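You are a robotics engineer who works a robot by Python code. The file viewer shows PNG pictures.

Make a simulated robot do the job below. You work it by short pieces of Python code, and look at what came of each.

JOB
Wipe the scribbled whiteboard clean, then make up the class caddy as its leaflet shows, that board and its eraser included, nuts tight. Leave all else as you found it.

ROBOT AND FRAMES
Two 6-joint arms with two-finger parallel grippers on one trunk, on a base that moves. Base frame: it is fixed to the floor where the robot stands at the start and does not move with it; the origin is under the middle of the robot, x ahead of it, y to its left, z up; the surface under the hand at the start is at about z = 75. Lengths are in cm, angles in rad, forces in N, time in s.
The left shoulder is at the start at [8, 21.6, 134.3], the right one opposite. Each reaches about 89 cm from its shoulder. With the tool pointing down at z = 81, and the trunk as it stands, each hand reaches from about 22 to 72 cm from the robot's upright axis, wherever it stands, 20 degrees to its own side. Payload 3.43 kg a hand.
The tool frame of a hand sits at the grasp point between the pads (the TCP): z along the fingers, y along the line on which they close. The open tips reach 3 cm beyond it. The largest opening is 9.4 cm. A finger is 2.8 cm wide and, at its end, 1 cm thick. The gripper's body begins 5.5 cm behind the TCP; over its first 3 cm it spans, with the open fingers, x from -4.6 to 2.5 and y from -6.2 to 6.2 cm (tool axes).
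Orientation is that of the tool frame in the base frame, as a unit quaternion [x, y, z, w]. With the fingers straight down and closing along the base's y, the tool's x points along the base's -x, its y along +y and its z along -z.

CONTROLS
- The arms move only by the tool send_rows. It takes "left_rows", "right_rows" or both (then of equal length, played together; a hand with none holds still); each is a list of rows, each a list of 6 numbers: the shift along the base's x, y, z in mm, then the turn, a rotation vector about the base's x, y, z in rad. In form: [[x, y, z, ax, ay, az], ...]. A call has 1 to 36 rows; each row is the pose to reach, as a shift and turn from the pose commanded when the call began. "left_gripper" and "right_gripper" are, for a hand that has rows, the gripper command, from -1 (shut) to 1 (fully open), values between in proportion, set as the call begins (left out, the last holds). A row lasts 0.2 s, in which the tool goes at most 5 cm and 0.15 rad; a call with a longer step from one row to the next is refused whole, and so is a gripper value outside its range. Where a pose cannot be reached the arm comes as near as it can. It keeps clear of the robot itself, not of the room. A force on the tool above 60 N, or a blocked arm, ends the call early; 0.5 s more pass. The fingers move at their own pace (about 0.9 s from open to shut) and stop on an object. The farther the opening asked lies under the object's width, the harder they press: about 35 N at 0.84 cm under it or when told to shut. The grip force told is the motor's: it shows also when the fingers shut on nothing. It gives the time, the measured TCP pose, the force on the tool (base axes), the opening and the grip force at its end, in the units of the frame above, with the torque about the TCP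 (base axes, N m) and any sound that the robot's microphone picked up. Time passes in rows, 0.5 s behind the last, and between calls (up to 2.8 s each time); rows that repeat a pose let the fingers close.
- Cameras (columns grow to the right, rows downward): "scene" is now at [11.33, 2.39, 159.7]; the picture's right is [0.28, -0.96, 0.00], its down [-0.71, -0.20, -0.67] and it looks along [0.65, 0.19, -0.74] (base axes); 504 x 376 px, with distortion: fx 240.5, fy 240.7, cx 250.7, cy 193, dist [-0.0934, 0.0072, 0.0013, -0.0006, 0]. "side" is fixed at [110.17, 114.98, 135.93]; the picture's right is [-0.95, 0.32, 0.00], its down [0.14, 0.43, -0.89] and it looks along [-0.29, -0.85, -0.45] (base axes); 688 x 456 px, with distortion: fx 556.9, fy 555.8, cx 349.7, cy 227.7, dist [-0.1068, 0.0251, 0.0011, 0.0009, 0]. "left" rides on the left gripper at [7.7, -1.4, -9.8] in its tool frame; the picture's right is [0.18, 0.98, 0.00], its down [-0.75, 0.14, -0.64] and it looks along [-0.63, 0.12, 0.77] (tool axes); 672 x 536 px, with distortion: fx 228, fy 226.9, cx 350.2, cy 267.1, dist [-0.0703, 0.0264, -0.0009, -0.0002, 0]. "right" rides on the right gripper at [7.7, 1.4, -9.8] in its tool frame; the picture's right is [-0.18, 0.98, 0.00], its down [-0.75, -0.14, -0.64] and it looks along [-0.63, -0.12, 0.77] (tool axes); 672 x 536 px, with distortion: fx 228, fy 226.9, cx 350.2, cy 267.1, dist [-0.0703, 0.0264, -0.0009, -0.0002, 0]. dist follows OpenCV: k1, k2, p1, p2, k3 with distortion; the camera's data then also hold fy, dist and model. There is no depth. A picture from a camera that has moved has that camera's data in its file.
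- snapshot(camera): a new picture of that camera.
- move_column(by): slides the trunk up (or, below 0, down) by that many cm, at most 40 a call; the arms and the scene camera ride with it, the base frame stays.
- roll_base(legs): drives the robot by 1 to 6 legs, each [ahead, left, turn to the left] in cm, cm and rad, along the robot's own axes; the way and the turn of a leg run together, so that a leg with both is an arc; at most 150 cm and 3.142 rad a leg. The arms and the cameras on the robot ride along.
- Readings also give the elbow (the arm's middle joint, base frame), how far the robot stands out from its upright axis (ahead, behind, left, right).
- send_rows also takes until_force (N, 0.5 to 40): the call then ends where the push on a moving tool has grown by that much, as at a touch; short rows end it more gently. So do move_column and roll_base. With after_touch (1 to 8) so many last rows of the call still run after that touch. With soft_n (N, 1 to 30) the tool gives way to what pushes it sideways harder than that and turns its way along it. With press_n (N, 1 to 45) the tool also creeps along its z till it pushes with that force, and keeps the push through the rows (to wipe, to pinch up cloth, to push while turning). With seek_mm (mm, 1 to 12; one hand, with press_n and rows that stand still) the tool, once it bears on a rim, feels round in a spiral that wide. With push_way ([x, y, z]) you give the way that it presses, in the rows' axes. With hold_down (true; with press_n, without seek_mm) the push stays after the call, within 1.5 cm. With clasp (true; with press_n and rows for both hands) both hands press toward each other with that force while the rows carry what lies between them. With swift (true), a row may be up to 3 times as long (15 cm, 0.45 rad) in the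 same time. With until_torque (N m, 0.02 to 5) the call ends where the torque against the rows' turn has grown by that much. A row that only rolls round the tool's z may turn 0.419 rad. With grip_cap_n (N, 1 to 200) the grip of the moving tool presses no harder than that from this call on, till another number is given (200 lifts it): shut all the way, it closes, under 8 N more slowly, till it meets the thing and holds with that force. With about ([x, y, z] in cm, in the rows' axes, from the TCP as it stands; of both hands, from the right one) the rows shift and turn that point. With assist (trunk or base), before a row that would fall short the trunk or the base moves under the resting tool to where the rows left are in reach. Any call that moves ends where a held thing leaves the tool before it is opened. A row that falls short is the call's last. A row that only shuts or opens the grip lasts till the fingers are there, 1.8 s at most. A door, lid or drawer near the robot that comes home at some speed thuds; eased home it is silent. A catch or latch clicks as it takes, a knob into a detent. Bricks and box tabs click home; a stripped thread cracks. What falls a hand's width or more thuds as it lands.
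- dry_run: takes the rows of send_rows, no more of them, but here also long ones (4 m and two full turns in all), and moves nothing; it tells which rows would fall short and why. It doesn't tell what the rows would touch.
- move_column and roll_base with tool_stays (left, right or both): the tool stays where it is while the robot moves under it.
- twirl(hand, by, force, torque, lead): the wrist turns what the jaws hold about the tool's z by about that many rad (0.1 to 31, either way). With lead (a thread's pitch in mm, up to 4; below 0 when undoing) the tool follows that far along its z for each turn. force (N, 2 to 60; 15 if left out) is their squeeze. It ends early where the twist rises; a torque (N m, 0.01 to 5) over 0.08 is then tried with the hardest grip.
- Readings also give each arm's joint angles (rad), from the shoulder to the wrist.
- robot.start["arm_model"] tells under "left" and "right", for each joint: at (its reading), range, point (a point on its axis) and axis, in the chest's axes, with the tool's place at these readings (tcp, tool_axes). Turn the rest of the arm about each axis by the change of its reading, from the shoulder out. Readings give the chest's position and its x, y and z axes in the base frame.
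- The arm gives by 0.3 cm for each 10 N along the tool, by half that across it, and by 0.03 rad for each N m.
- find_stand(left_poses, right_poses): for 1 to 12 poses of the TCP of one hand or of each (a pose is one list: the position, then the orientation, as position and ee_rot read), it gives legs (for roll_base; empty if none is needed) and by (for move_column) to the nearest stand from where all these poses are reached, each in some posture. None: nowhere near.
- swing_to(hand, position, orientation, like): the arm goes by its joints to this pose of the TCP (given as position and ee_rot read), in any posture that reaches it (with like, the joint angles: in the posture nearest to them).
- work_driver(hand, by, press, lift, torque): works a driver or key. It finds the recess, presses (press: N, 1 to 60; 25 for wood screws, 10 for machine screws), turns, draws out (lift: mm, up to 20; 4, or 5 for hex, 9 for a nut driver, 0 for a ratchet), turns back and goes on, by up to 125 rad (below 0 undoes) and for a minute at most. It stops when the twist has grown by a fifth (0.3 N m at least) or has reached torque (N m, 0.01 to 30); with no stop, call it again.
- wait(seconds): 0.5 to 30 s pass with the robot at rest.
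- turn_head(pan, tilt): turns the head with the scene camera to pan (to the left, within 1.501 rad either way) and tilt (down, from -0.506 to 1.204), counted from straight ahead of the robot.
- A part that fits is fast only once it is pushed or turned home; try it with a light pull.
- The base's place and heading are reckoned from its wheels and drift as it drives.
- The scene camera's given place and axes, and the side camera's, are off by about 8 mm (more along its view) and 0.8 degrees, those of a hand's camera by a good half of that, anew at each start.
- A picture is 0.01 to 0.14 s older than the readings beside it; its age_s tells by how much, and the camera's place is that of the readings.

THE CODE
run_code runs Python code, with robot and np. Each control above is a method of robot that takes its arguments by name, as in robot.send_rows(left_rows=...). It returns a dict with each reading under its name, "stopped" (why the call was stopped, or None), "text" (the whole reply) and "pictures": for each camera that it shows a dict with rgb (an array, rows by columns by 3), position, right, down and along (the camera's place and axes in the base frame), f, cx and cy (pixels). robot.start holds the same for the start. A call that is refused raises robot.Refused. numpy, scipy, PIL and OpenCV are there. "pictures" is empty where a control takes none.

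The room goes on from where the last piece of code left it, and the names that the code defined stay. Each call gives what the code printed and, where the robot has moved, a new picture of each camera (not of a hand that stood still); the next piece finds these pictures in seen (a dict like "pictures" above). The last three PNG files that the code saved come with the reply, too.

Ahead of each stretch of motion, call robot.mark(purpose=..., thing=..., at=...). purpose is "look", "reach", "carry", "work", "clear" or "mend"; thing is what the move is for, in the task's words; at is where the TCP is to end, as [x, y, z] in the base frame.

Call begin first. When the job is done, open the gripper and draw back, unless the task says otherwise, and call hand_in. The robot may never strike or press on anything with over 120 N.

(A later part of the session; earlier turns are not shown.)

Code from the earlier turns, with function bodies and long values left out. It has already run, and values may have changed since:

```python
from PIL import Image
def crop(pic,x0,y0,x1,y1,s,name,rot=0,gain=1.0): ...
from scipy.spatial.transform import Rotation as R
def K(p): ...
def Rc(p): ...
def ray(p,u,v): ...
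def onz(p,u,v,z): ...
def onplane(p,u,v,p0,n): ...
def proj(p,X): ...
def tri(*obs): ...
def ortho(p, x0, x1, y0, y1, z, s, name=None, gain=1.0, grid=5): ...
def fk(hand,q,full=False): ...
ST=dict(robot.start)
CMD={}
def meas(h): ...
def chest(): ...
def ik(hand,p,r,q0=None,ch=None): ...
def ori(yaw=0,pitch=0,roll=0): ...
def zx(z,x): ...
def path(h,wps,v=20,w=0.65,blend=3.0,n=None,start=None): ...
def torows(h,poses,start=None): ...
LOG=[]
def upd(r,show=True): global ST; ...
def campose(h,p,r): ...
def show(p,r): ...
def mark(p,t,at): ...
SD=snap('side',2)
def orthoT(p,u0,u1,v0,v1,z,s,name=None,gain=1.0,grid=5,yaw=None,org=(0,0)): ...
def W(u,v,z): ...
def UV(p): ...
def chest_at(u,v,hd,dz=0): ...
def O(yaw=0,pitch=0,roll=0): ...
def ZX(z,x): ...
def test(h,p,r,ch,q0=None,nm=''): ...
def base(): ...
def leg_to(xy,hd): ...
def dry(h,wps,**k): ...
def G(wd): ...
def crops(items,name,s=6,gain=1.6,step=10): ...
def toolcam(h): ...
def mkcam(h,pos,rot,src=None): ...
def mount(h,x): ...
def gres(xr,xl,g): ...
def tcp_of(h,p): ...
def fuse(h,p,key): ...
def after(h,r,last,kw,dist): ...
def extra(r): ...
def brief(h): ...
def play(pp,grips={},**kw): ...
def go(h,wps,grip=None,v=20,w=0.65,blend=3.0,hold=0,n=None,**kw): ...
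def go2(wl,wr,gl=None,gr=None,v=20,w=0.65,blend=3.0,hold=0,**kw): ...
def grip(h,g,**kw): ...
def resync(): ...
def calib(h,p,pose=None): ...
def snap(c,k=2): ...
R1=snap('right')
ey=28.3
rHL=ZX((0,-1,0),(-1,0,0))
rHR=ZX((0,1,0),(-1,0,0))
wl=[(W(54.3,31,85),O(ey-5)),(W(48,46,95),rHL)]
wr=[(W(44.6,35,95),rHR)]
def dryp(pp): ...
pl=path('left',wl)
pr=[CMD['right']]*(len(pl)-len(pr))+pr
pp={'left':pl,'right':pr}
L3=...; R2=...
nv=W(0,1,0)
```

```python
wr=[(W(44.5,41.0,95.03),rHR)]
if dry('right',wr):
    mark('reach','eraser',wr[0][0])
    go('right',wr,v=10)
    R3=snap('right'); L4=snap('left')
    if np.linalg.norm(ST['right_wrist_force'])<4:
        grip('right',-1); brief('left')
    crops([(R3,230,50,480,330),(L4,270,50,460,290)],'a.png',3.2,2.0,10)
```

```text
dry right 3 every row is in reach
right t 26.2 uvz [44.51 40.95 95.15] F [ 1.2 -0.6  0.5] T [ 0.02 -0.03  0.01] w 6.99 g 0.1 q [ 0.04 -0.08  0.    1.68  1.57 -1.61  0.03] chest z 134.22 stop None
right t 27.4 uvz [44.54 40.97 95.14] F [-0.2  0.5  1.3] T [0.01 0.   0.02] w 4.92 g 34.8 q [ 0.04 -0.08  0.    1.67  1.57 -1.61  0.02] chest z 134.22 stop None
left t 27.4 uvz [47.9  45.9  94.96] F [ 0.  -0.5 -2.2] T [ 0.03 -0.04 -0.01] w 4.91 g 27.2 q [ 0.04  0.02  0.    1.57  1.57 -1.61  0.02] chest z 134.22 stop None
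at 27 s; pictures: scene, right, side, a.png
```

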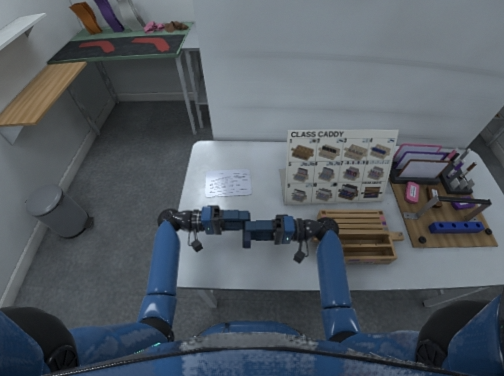

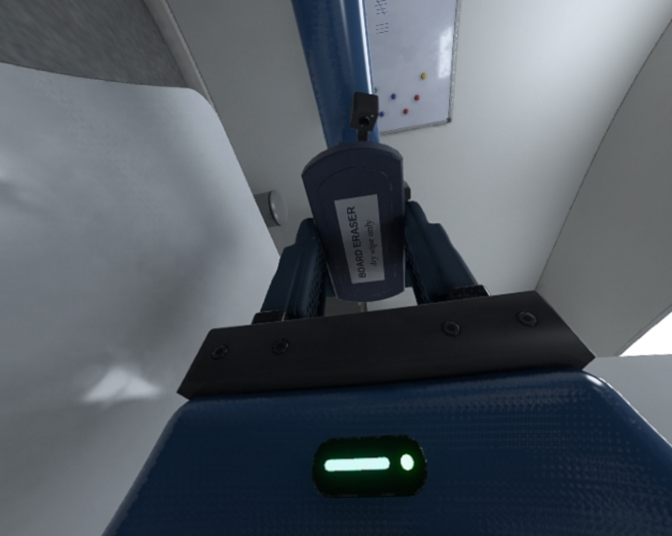

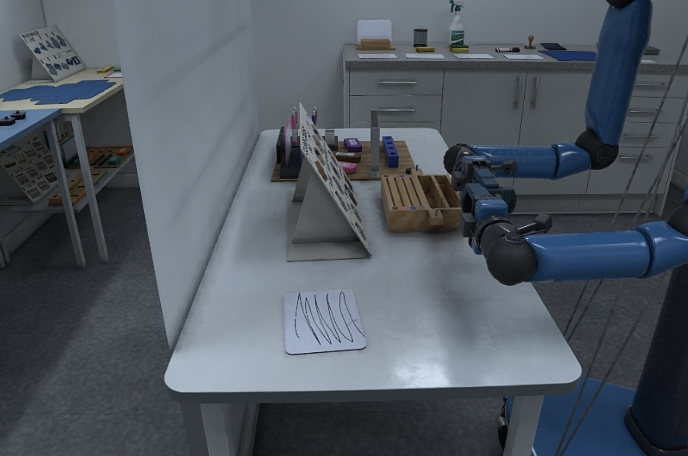

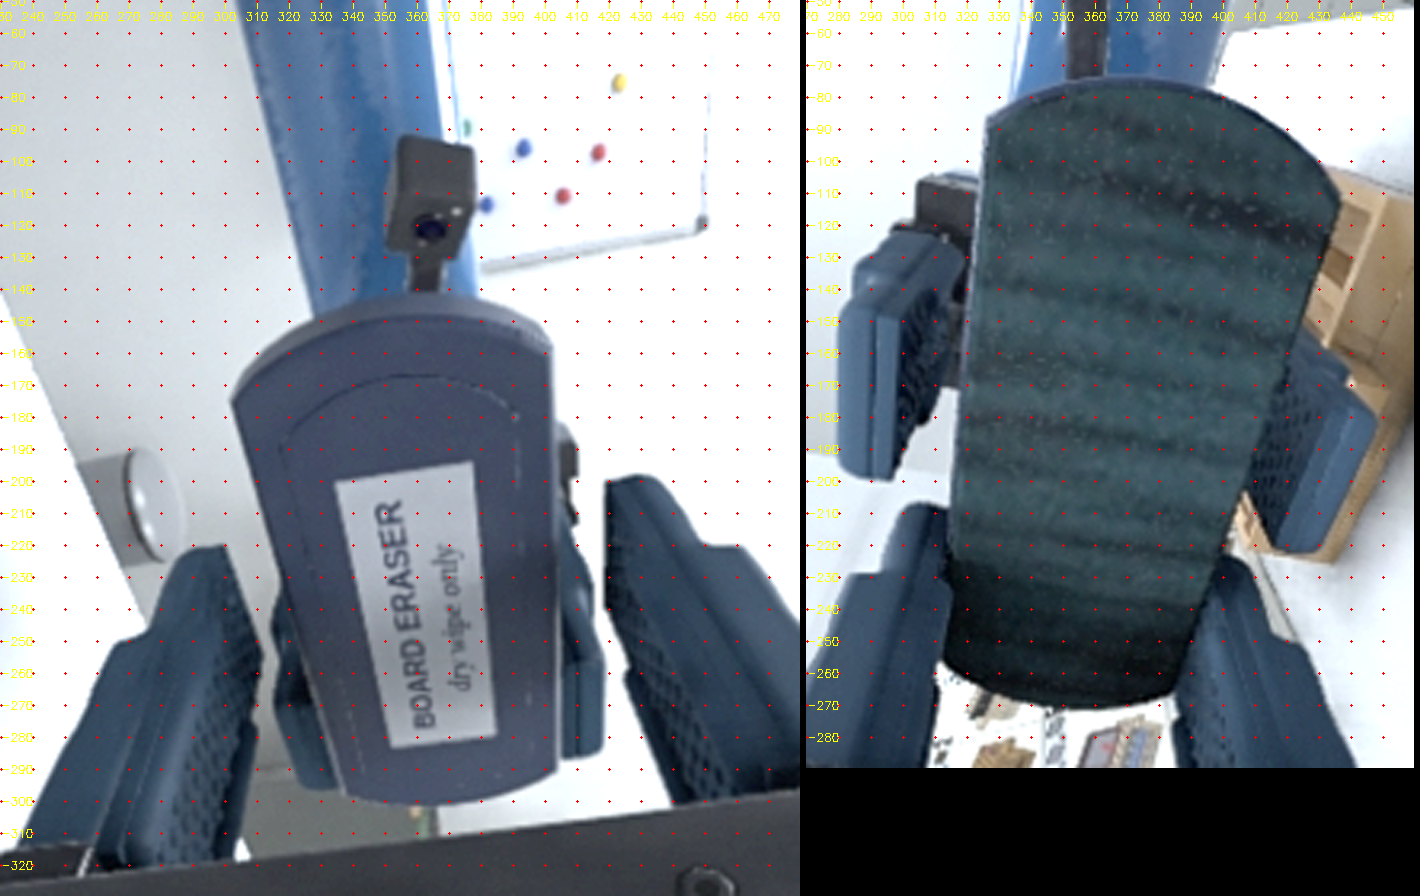

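```python
mark('clear','eraser',W(48,50,95))
grip('left',G(6.6))
wl=[(W(48.3,51.5,95),rHL),(W(68,56,88),O(0,25))]; wr=[(W(44.5,40.5,95),rHR),(W(44,36,86),O(0))]
N=len(path('left',wl)); pl=path('left',wl); pr=path('right',wr[1:],n=N-3); pr=[CMD['right']]*3+pr
pp={'left':pl,'right':pr}
if dryp(pp):
    mark('reach','whiteboard',wl[-1][0])
    play(pp)
    L5=snap('left'); R5=snap('right')
    orthoT(L5,65,92,40,70,75.3,40,'a.png',1.2,1)
```

```text
left t 28.2 uvz [47.93 45.89 94.94] F [ 0.2 -0.1 -0.5] T [ 0.01  0.01 -0.01] w 6.62 g 0.0 q [ 0.04  0.02  0.    1.56  1.57 -1.61  0.02] chest z 134.22 stop None
dry 16 every row is in reach
left t 31.8 uvz [67.93 56.03 87.75] F [ 0.5 -0.5  0.4] T [-0.02 -0.01 -0.01] w 6.62 g 0.0 q [-0.19  0.37  0.    1.45 -0.08 -1.39  0.18] chest z 134.22 stop None
right t 31.8 uvz [44.06 36.   86.05] F [-0.1  0.7 -0.7] T [ 0.02  0.01 -0.04] w 4.92 g 35.1 q [-0.42  0.02  0.    1.93 -0.   -1.95  0.42] chest z 134.22 stop None
at 32 s; pictures: scene, right, left, side, a.png
```

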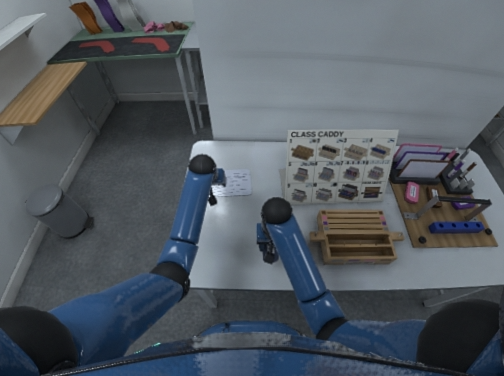

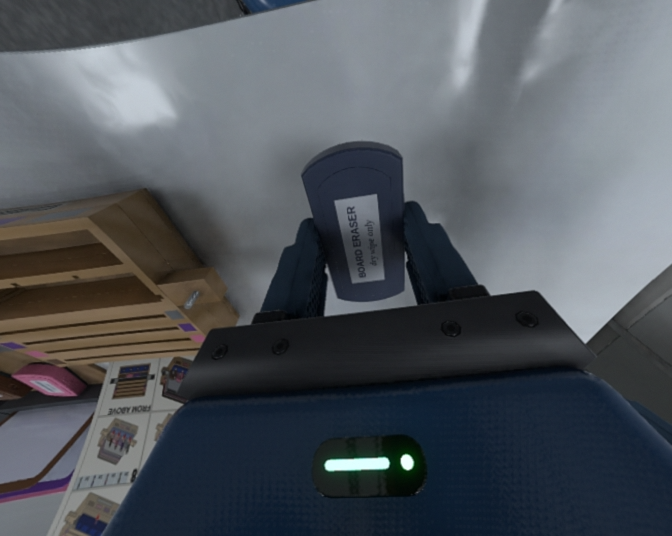

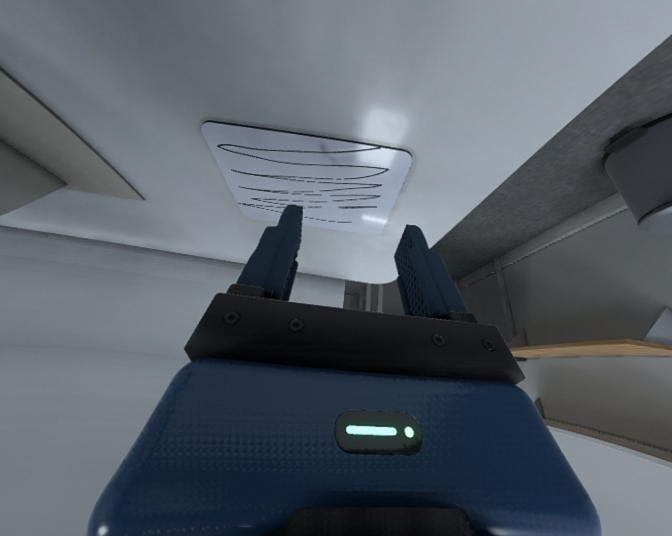

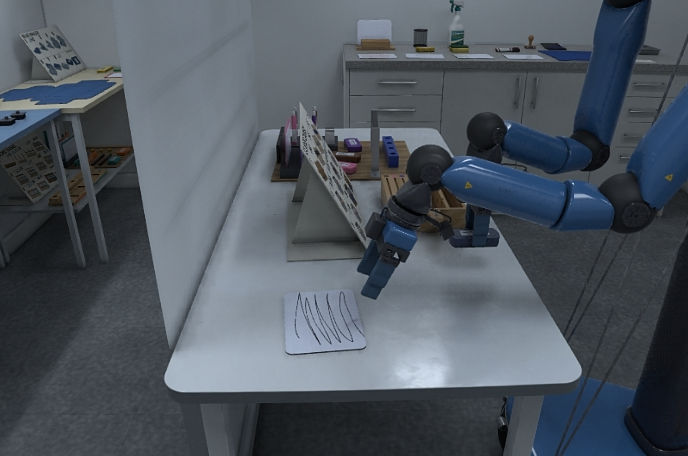

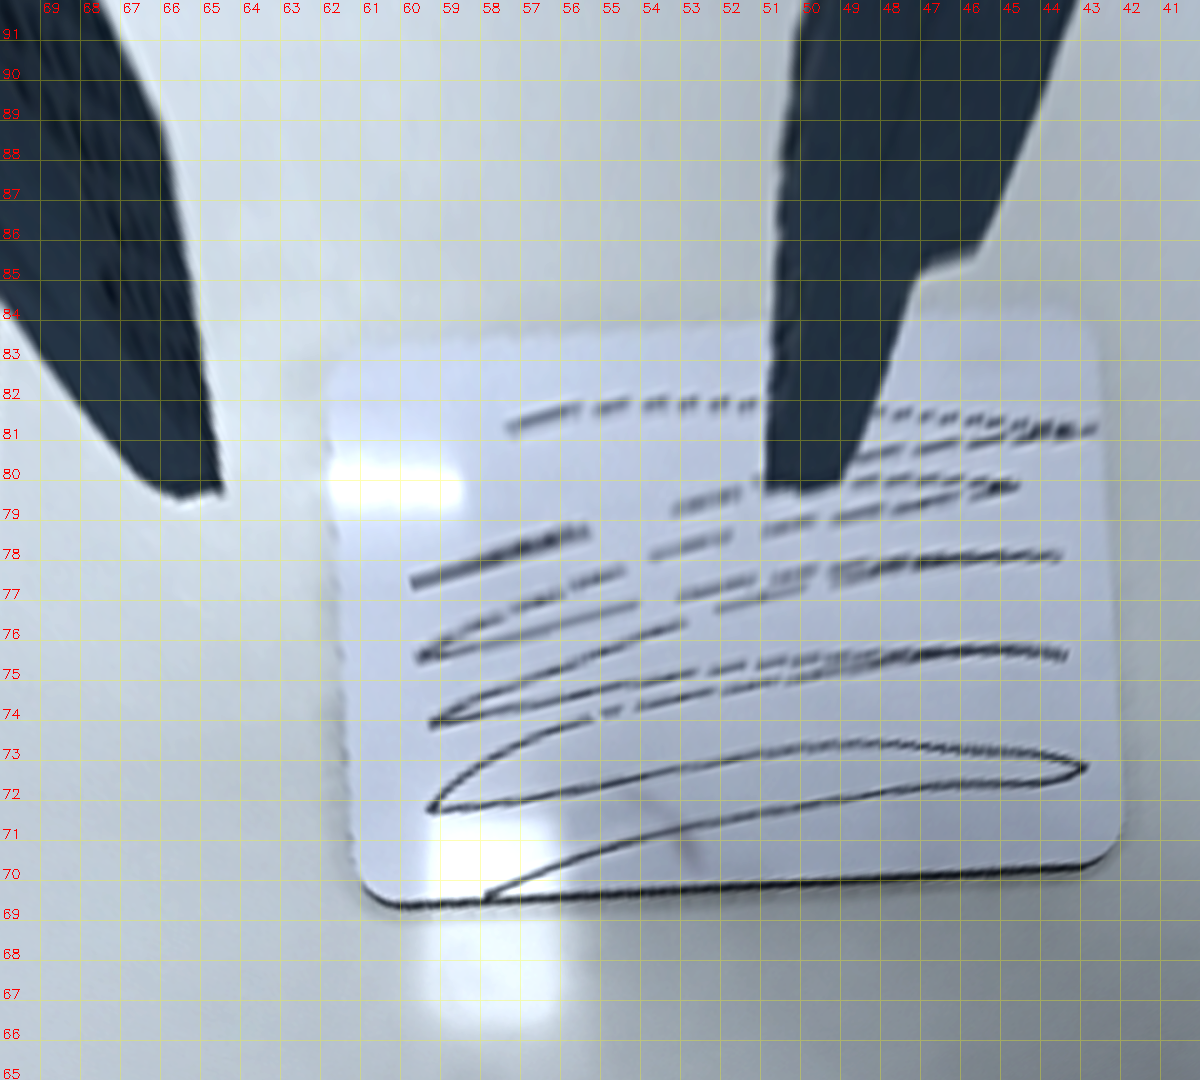

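```python
rD=O(3,25)
wl=[(W(73.5,52.5,80.0),rD)]
if dry('left',wl+[(W(73.5,52.5,78),rD)]):
    mark('reach','whiteboard',W(73.5,52.5,78.6))
    go('left',wl,v=15)
    go('left',[(W(73.5,52.5,77.6),rD)],v=1.5,until_force=3)
```

```text
dry left 6 every row is in reach
left t 33.5 uvz [73.61 52.4  80.17] F [ 0.6 -0.2 -0.8] T [ 0.03 -0.02  0.01] w 6.62 g 0.2 q [-0.24  0.62  0.    0.81 -0.14 -1.02  0.34] chest z 134.22 stop None
  off target by [0.016 0.025 1.01 ]
left t 35.6 uvz [73.51 52.53 78.61] F [ 0.8 -0.2  0.2] T [-0.   -0.02  0.06] w 6.62 g 0.0 q [-0.24  0.63  0.    0.74 -0.15 -0.95  0.35] chest z 134.22 stop stopped in row 8 (left hand): the force on the tool changed by as much as was asked; the commanded pose now lies on the row's line, as far along as the tool got
  | stopped in row 8 (left hand): the force on the tool changed by as much as was asked; the commanded pose now lies on the row's line, as far along as the tool got
at 36 s; pictures: scene, left, side
```

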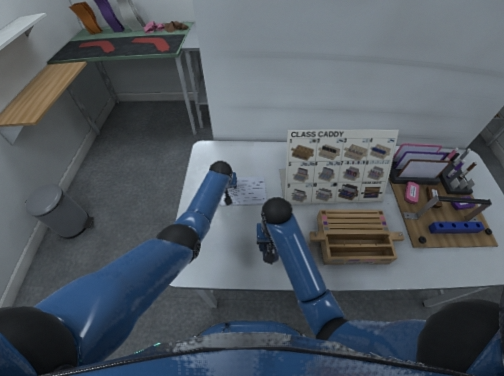

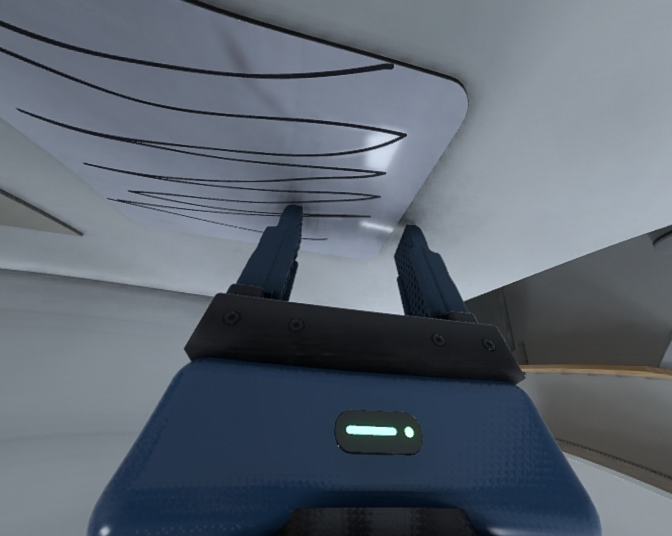

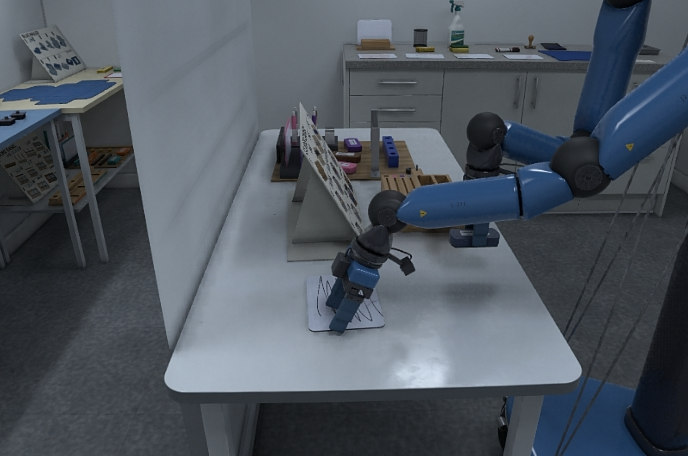

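```python
L6=snap('left'); SD2=snap('side'); S3=snap('scene')
orthoT(L6,58,85,30,62,75.3,36,'a.png',1.3,1)
a=orthoT(SD,55,95,25,70,75.3,15,None,1.3,5); b=orthoT(SD2,55,95,25,70,75.3,15,None,1.3,5)
Image.fromarray(np.hstack([a,b])).save('b.png')
print(LOG[-8][:1500])
```

```text
time: 31.8
left_position: [79.8, 37.24, 87.75]
left_ee_rot: [0.121, 0.968, -0.03, 0.218]
left_wrist_force: [0.4, -0.6, 0.4]
left_torque: [-0.02, -0.01, -0.01]
left_gripper_width: 6.62
left_grip_force: 0.0
left_joint angles: [-0.187, 0.372, 0.0, 1.454, -0.077, -1.391, 0.185]
left_elbow: [42.38, 53.17, 101.87]
right_position: [51.67, 23.82, 86.05]
right_ee_rot: [0.13, 0.992, -0.002, 0.0]
right_wrist_force: [0.1, 0.7, -0.7]
right_torque: [0.02, 0.01, -0.04]
right_gripper_width: 4.92
right_grip_force: 35.1
right_joint angles: [-0.415, 0.023, 0.0, 1.927, -0.003, -1.951, 0.424]
right_elbow: [21.41, 18.96, 98.13]
left joints allow a turn about the tool's z of: [3.142, -2.793]
right joints allow a turn about the tool's z of: [2.443, -3.316]
trunk travel left (down, up): [-67.5, 16.5]
robot x, y, heading: [14.3, 41.09, -0.257]
stands out: [66.8, 37.5, 38.2, 36.8]
chest position: [14.43, 40.92, 134.22]
chest axes: [[0.9687, -0.2482, -0.0003], [0.2482, 0.9687, 0.0001], [0.0002, -0.0002, 1.0]]
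head pan, tilt: [-0.002, 0.948]
at 36 s; pictures: a.png, b.png
```

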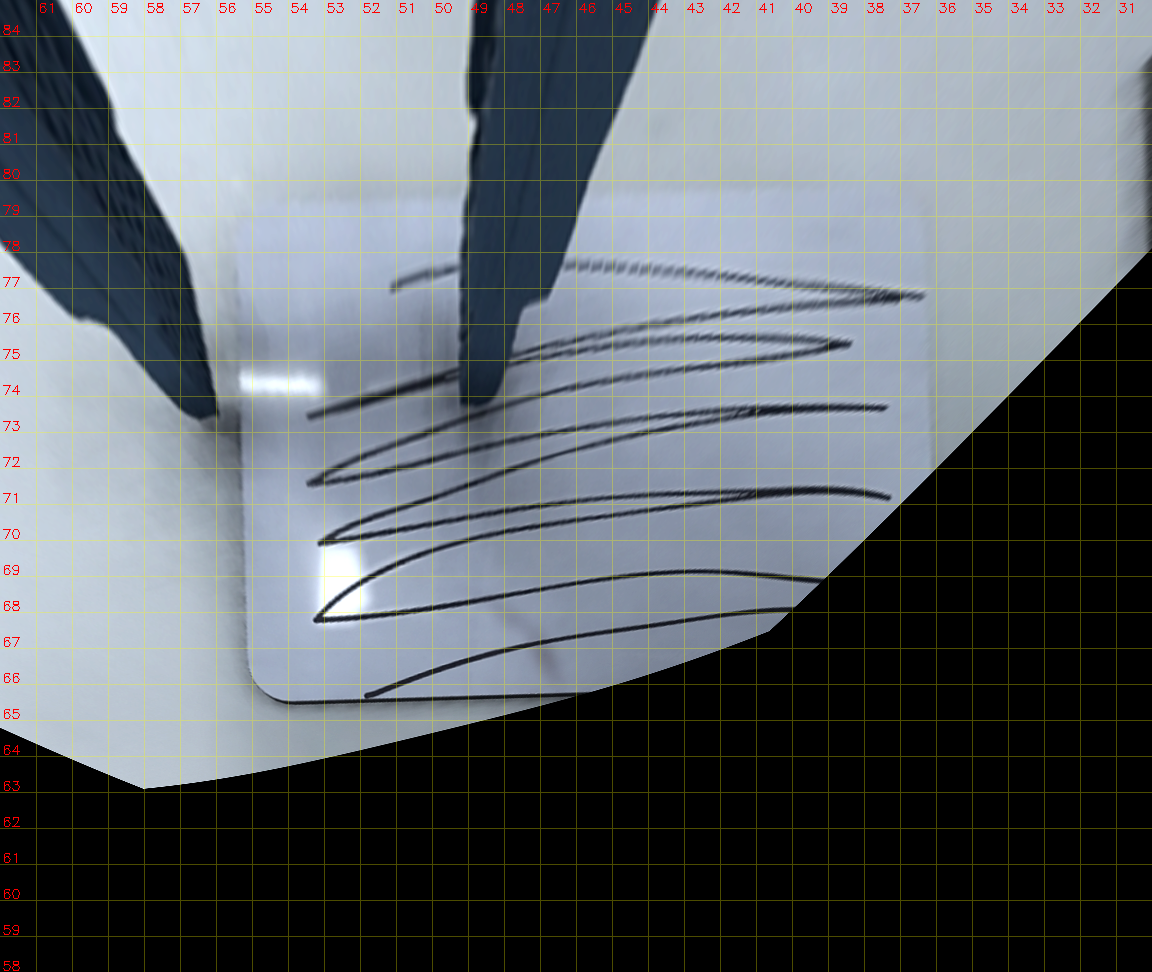

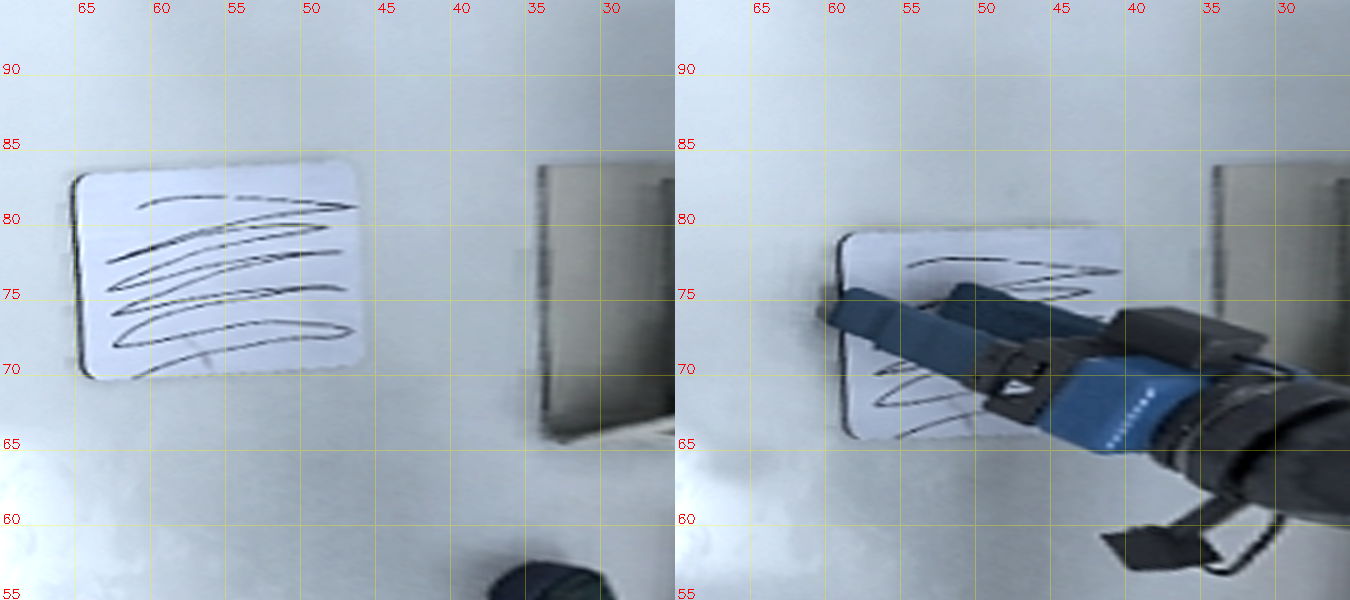

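```python
mark('mend','whiteboard',W(70.5,46,78.6))
go('left',[(W(73.2,52.0,79.7),rD),(W(70.7,46.5,79.7),rD),(W(70.5,46,79.2),rD)],v=10,blend=0.5)
go('left',[(W(70.5,46,77.9),rD)],v=1.5,until_force=3)
L7=snap('left')
orthoT(L7,58,85,30,62,75.3,30,'a.png',1.3,1)
```

```text
left t 37.5 uvz [70.47 45.94 79.22] F [-0.6  0.7  0.7] T [-0.01  0.01  0.01] w 6.62 g 0.0 q [-0.37  0.58  0.    0.85 -0.2  -1.03  0.5 ] chest z 134.22 stop None
left t 39.1 uvz [70.49 45.9  78.49] F [-0.   0.1  0.9] T [-0.03 -0.03  0.02] w 6.62 g 0.1 q [-0.37  0.59  0.    0.81 -0.21 -1.    0.5 ] chest z 134.22 stop stopped in row 6 (left hand): the force on the tool changed by as much as was asked; the commanded pose now lies on the row's line, as far along as the tool got
  | stopped in row 6 (left hand): the force on the tool changed by as much as was asked; the commanded pose now lies on the row's line, as far along as the tool got
at 39 s; pictures: scene, left, side, a.png
```

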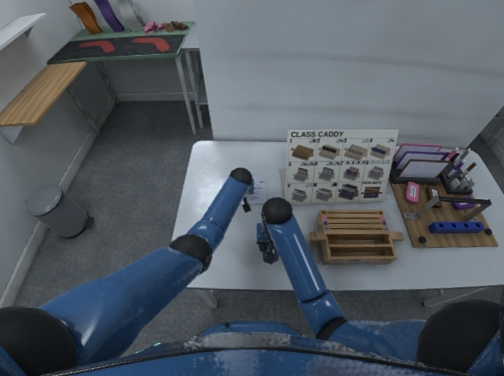

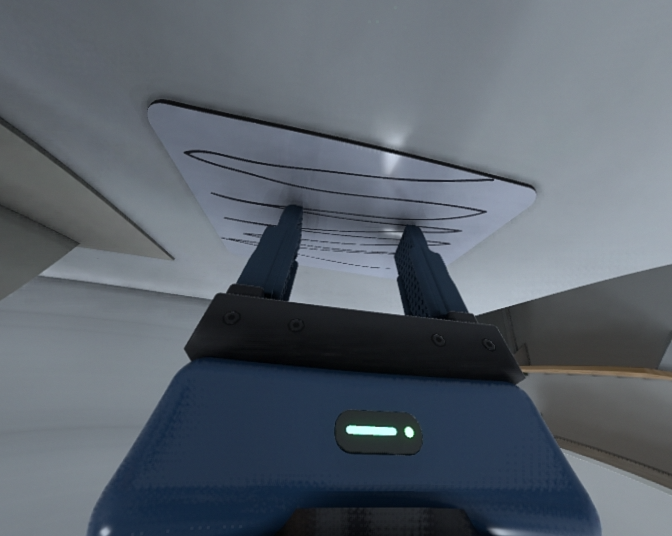

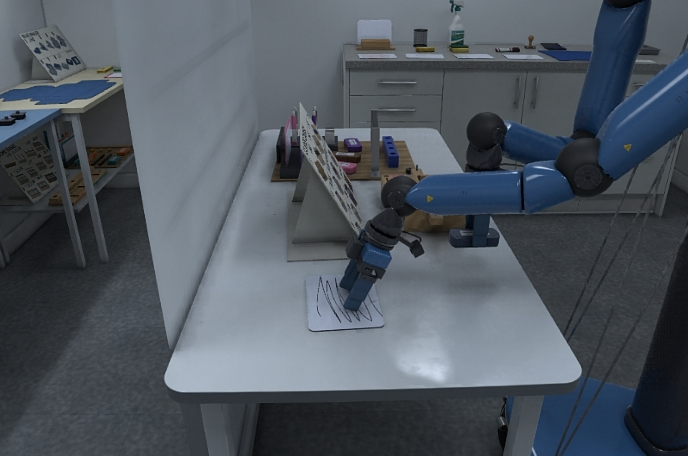

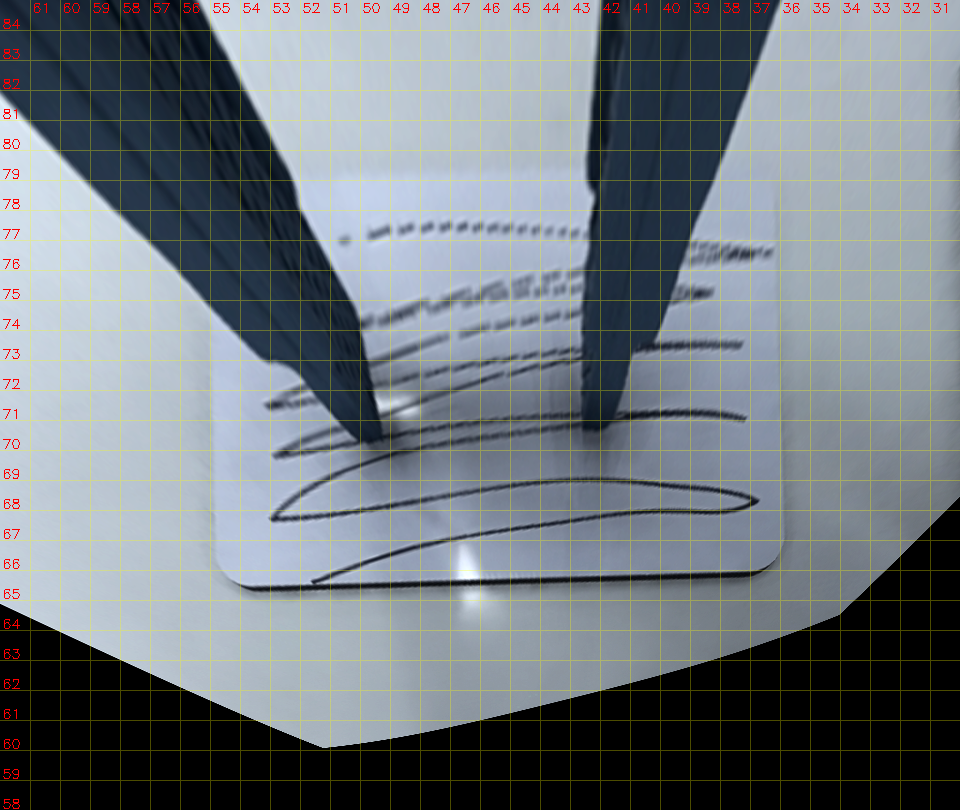

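```python
z=CMD['left'][0][2]
wl=[(W(46,52.5,z),O(1.3,25))]
if dry('left',wl):
    mark('work','whiteboard',wl[0][0])
    ps=[CMD['left']]*2+path('left',wl,v=10)
    play({'left':ps},press_n=6,push_way=[0,0,-1])
    L8=snap('left')
    orthoT(L8,35,62,36,68,75.3,30,'a.png',1.3,1)
```

```text
dry left 9 every row is in reach
left t 42.9 uvz [45.95 52.38 78.61] F [1.3 0.5 6.1] T [ 0.08 -0.09 -0.05] w 6.61 g 0.0 q [-0.46 -0.19  0.    1.85 -0.2  -1.27  0.5 ] chest z 134.23 stop None
at 43 s; pictures: scene, left, side, a.png
```

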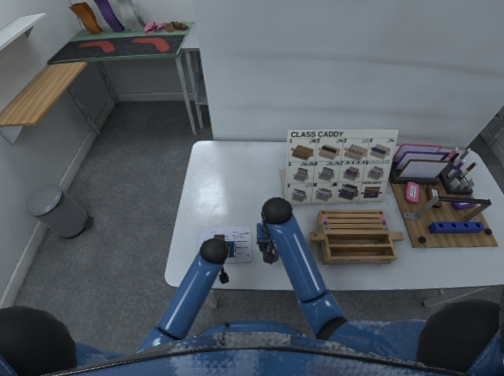

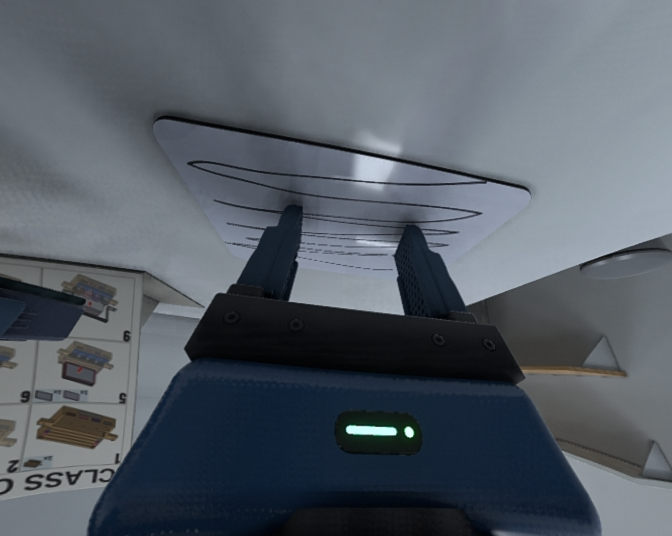

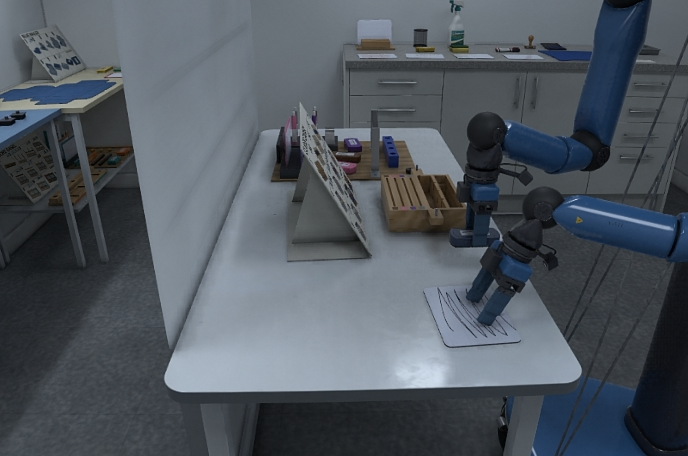

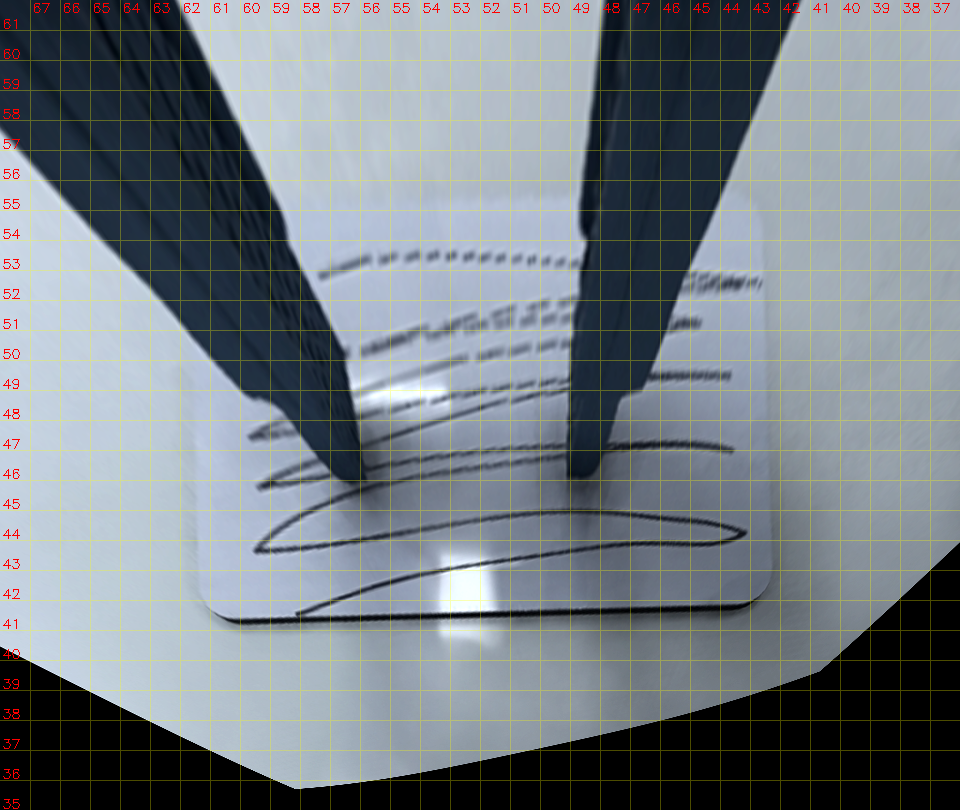

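```python
by=np.radians(1.6); B0=np.array([41.9,42.5]); ea=np.array([np.cos(by),np.sin(by)]); eb=np.array([-np.sin(by),np.cos(by)])
def BW(a,b,z): q=B0+a*ea+b*eb; return W(q[0],q[1],z)
t=np.radians(50)
rH=R.from_euler('z',by)*ZX((0,-np.sin(t),-np.cos(t)),(0,-np.cos(t),np.sin(t)))
cH=BW(11.0,18.1,75.2); pH=cH-rH.apply([-1.35,0,3]); print(UV(pH))
rE=O(91.6)
wl=[(CMD['left'][0]+[0,0,3],CMD['left'][1]),(pH+[0,0,3.5],rH),(pH+[0,0,0.8],rH)]
wr=[(BW(10.5,1.0,83),rE),(BW(11,3.2,80),rE)]
N=len(path('left',wl,v=15)); pp={'left':path('left',wl,v=15,blend=1.5),'right':path('right',wr,n=N)}
if dryp(pp):
    mark('reach','whiteboard (to hold it down)',pH)
    play(pp,{'left':G(3.4)})
    L9=snap('left')
    orthoT(L9,35,62,36,68,75.25,30,'a.png',1.3,1)
```

```text
[52.35  62.33  78.163]
dry 19 every row is in reach
left t 47.0 uvz [52.29 62.45 78.62] F [-0.5 -0.4  0. ] T [0.02 0.01 0.05] w 3.42 g 0.0 q [ 0.32  0.22  0.    1.21  0.84 -1.7   1.27] chest z 134.22 stop None
right t 47.0 uvz [52.86 46.1  79.84] F [ 0.1  1.2 -0.9] T [-0.04 -0.01 -0.02] w 4.9 g 34.9 q [-0.53  0.35  0.    1.3   0.   -1.65 -1.06] chest z 134.22 stop None
at 47 s; pictures: scene, right, left, side, a.png
```

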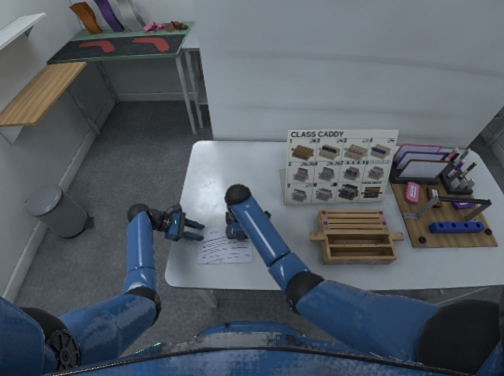

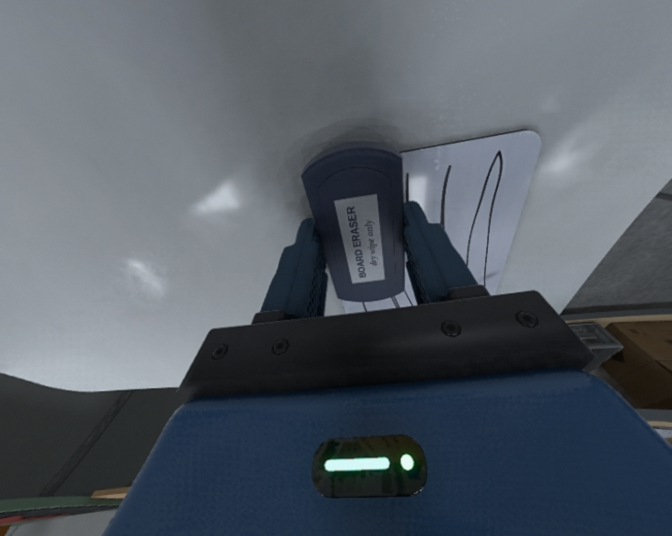

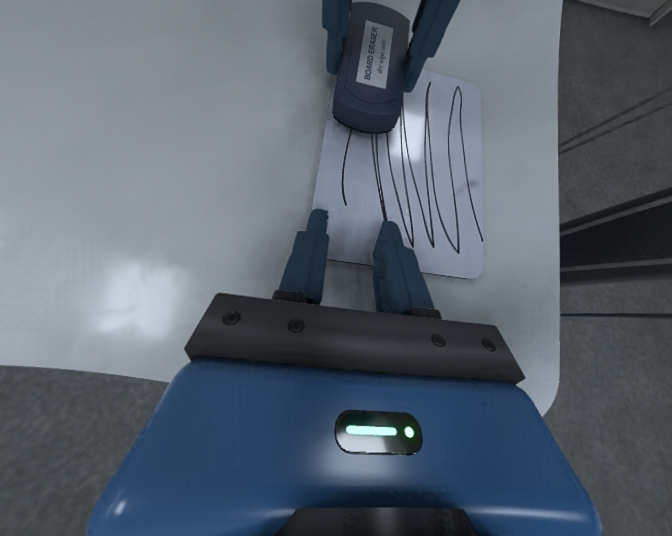

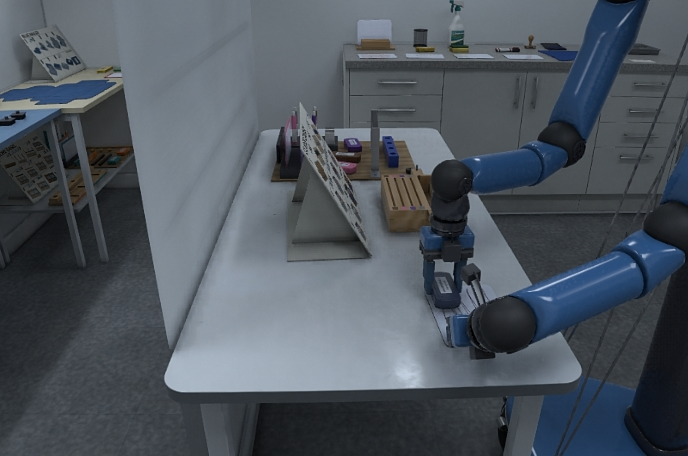

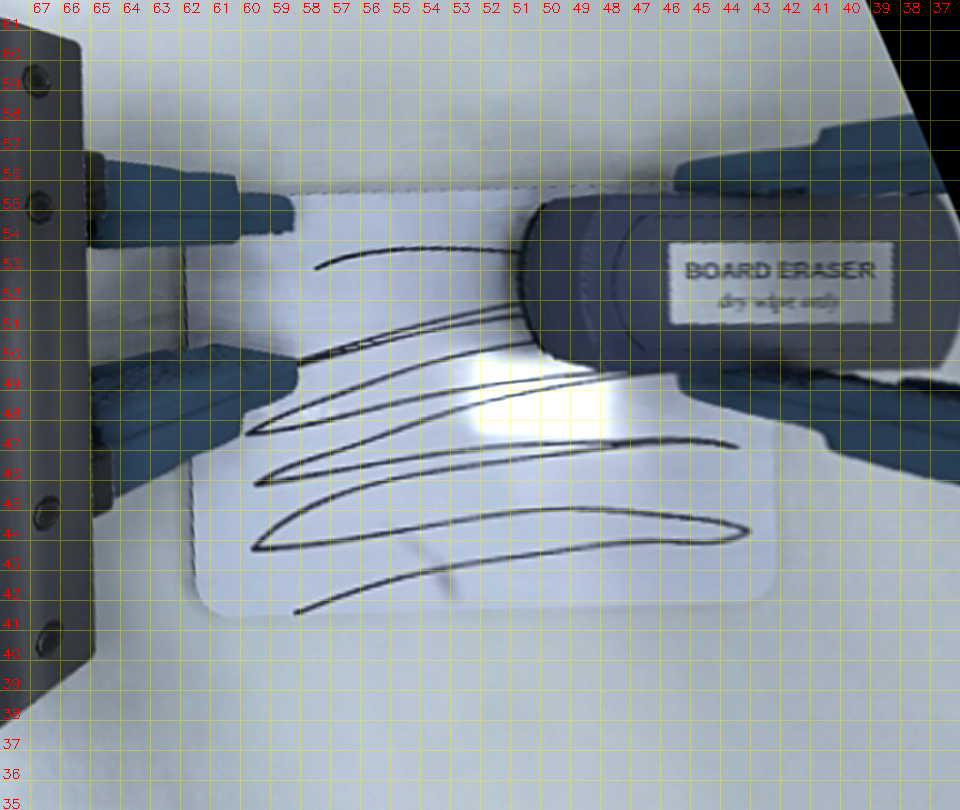

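```python
pH2=BW(11.7,18.1,75.2)-rH.apply([-1.35,0,3])
mark('work','whiteboard (hold it down)',pH2)
go('left',[(pH2+[0,0,0.35],rH)],grip=G(1.9),v=3,hold=1)
play({'left':[CMD['left']]*8},press_n=20,push_way=[0,0,-1],hold_down=True)
mark('work','eraser on whiteboard',BW(11.3,3.2,78.8))
go('right',[(BW(11.3,3.2,78.0),rE)],v=2,until_force=3)
L10=snap('left'); brief('left')
orthoT(L10,35,62,36,68,75.25,30,'a.png',1.3,1)
```

```text
left t 48.2 uvz [52.95 62.34 78.56] F [-0.3 -0.1  0.2] T [ 0.05 -0.04  0.01] w 1.95 g 0.0 q [ 0.31  0.24  0.    1.18  0.83 -1.69  1.27] chest z 134.22 stop None
left t 49.9 uvz [53.21 62.58 78.34] F [-0.8  0.1 19.4] T [-0.27  0.09 -0.01] w 1.95 g 0.1 q [ 0.31  0.26  0.    1.14  0.84 -1.68  1.25] chest z 134.23 stop None
  off target by [-0.376  0.048  1.17 ]
right t 51.4 uvz [52.73 45.97 79.17] F [-0.2 -0.4 -0.6] T [0.02 0.01 0.  ] w 4.9 g 34.5 q [-0.53  0.35  0.    1.28  0.   -1.63 -1.07] chest z 134.23 stop stopped in row 5 (right hand): the force on the tool changed by as much as was asked; the commanded pose now lies on the row's line, as far along as the tool got
  | stopped in row 5 (right hand): the force on the tool changed by as much as was asked; the commanded pose now lies on the row's line, as far along as the tool got
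left t 51.4 uvz [53.21 62.59 78.34] F [-0.4 -0.1 18.2] T [-0.28  0.05  0.03] w 1.95 g 0.0 q [ 0.31  0.26  0.    1.14  0.84 -1.68  1.25] chest z 134.23 stop None
at 51 s; pictures: scene, right, left, side, a.png
```

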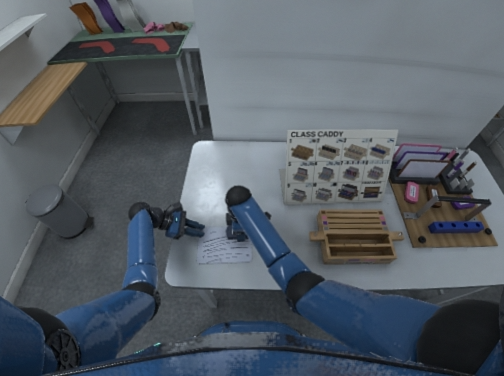

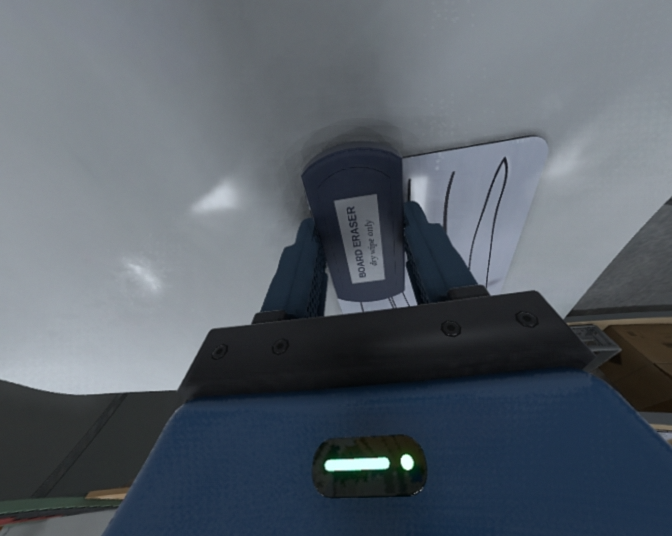

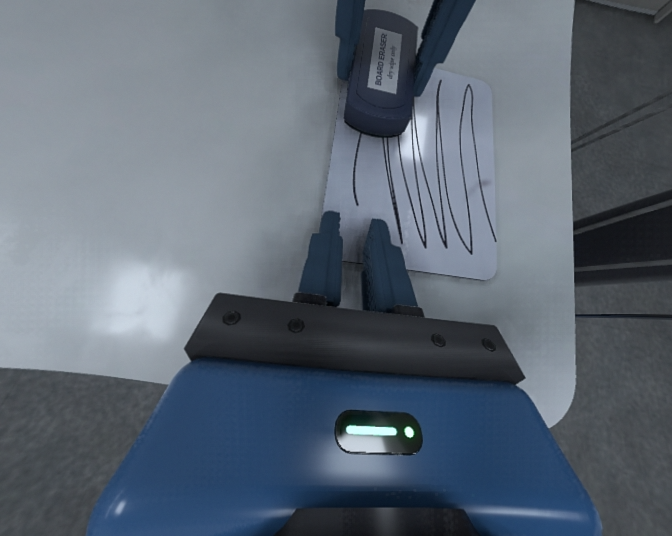

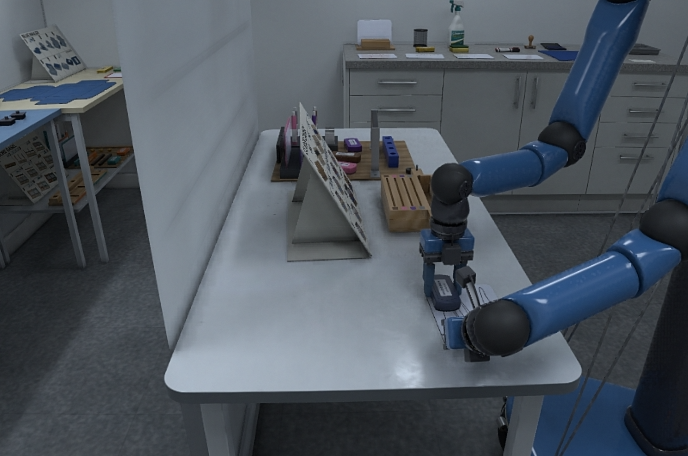

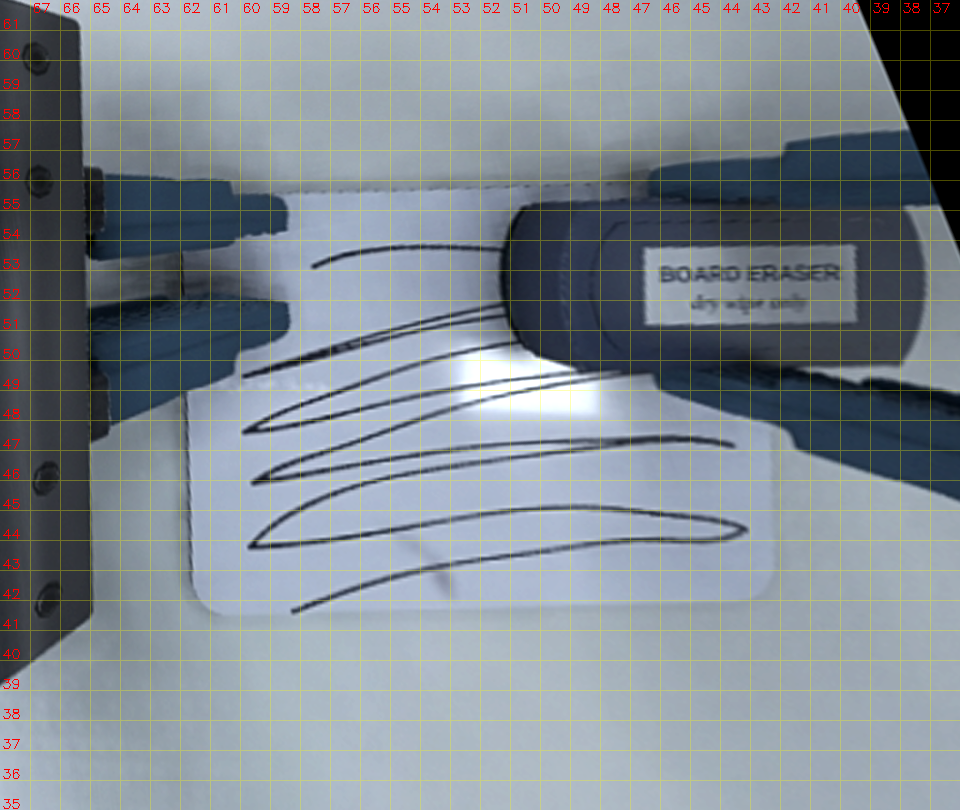

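```python
def strokes(h,pts,z,r,v=12):
    ps=[];st=CMD[h]
    for a,b in pts:
        p=BW(a,b,z); n=max(1,int(np.ceil(np.linalg.norm(p-st[0])/(v*0.2))))
        ps+=[(st[0]+(p-st[0])*(1-np.cos(np.pi*k/n))/2*0.5+(p-st[0])*k/n*0.5,r) for k in range(1,n+1)]; st=(p,r)
    return ps
z=CMD['right'][0][2]
ps=[CMD['right']]*3+strokes('right',[(11.3,10.9),(10.5,3.0),(8.8,10.9),(7.5,3.0),(6.6,8),(6.6,13.6),(5.2,3.0)],z,rE,v=10)
if dryp({'right':ps}):
    mark('work','wipe the whiteboard with the eraser',ps[-1][0])
    play({'right':ps},press_n=7,push_way=[0,0,-1]); brief('left')
    L11=snap('left')
    orthoT(L11,35,62,36,68,75.25,30,'a.png',1.3,1)
```

```text
dry 33 every row is in reach
right t 58.5 uvz [47.18 45.85 79.06] F [1.5 0.4 7.3] T [0.14 0.01 0.03] w 4.89 g 34.8 q [-0.59  0.21  0.    1.48  0.   -1.68 -1.  ] chest z 134.35 stop None
left t 58.5 uvz [53.17 62.62 78.34] F [ 0.3  0.3 19.3] T [-0.25  0.1  -0.04] w 1.95 g 0.0 q [ 0.31  0.26  0.    1.14  0.84 -1.68  1.25] chest z 134.35 stop None
at 59 s; pictures: scene, right, side, a.png
```

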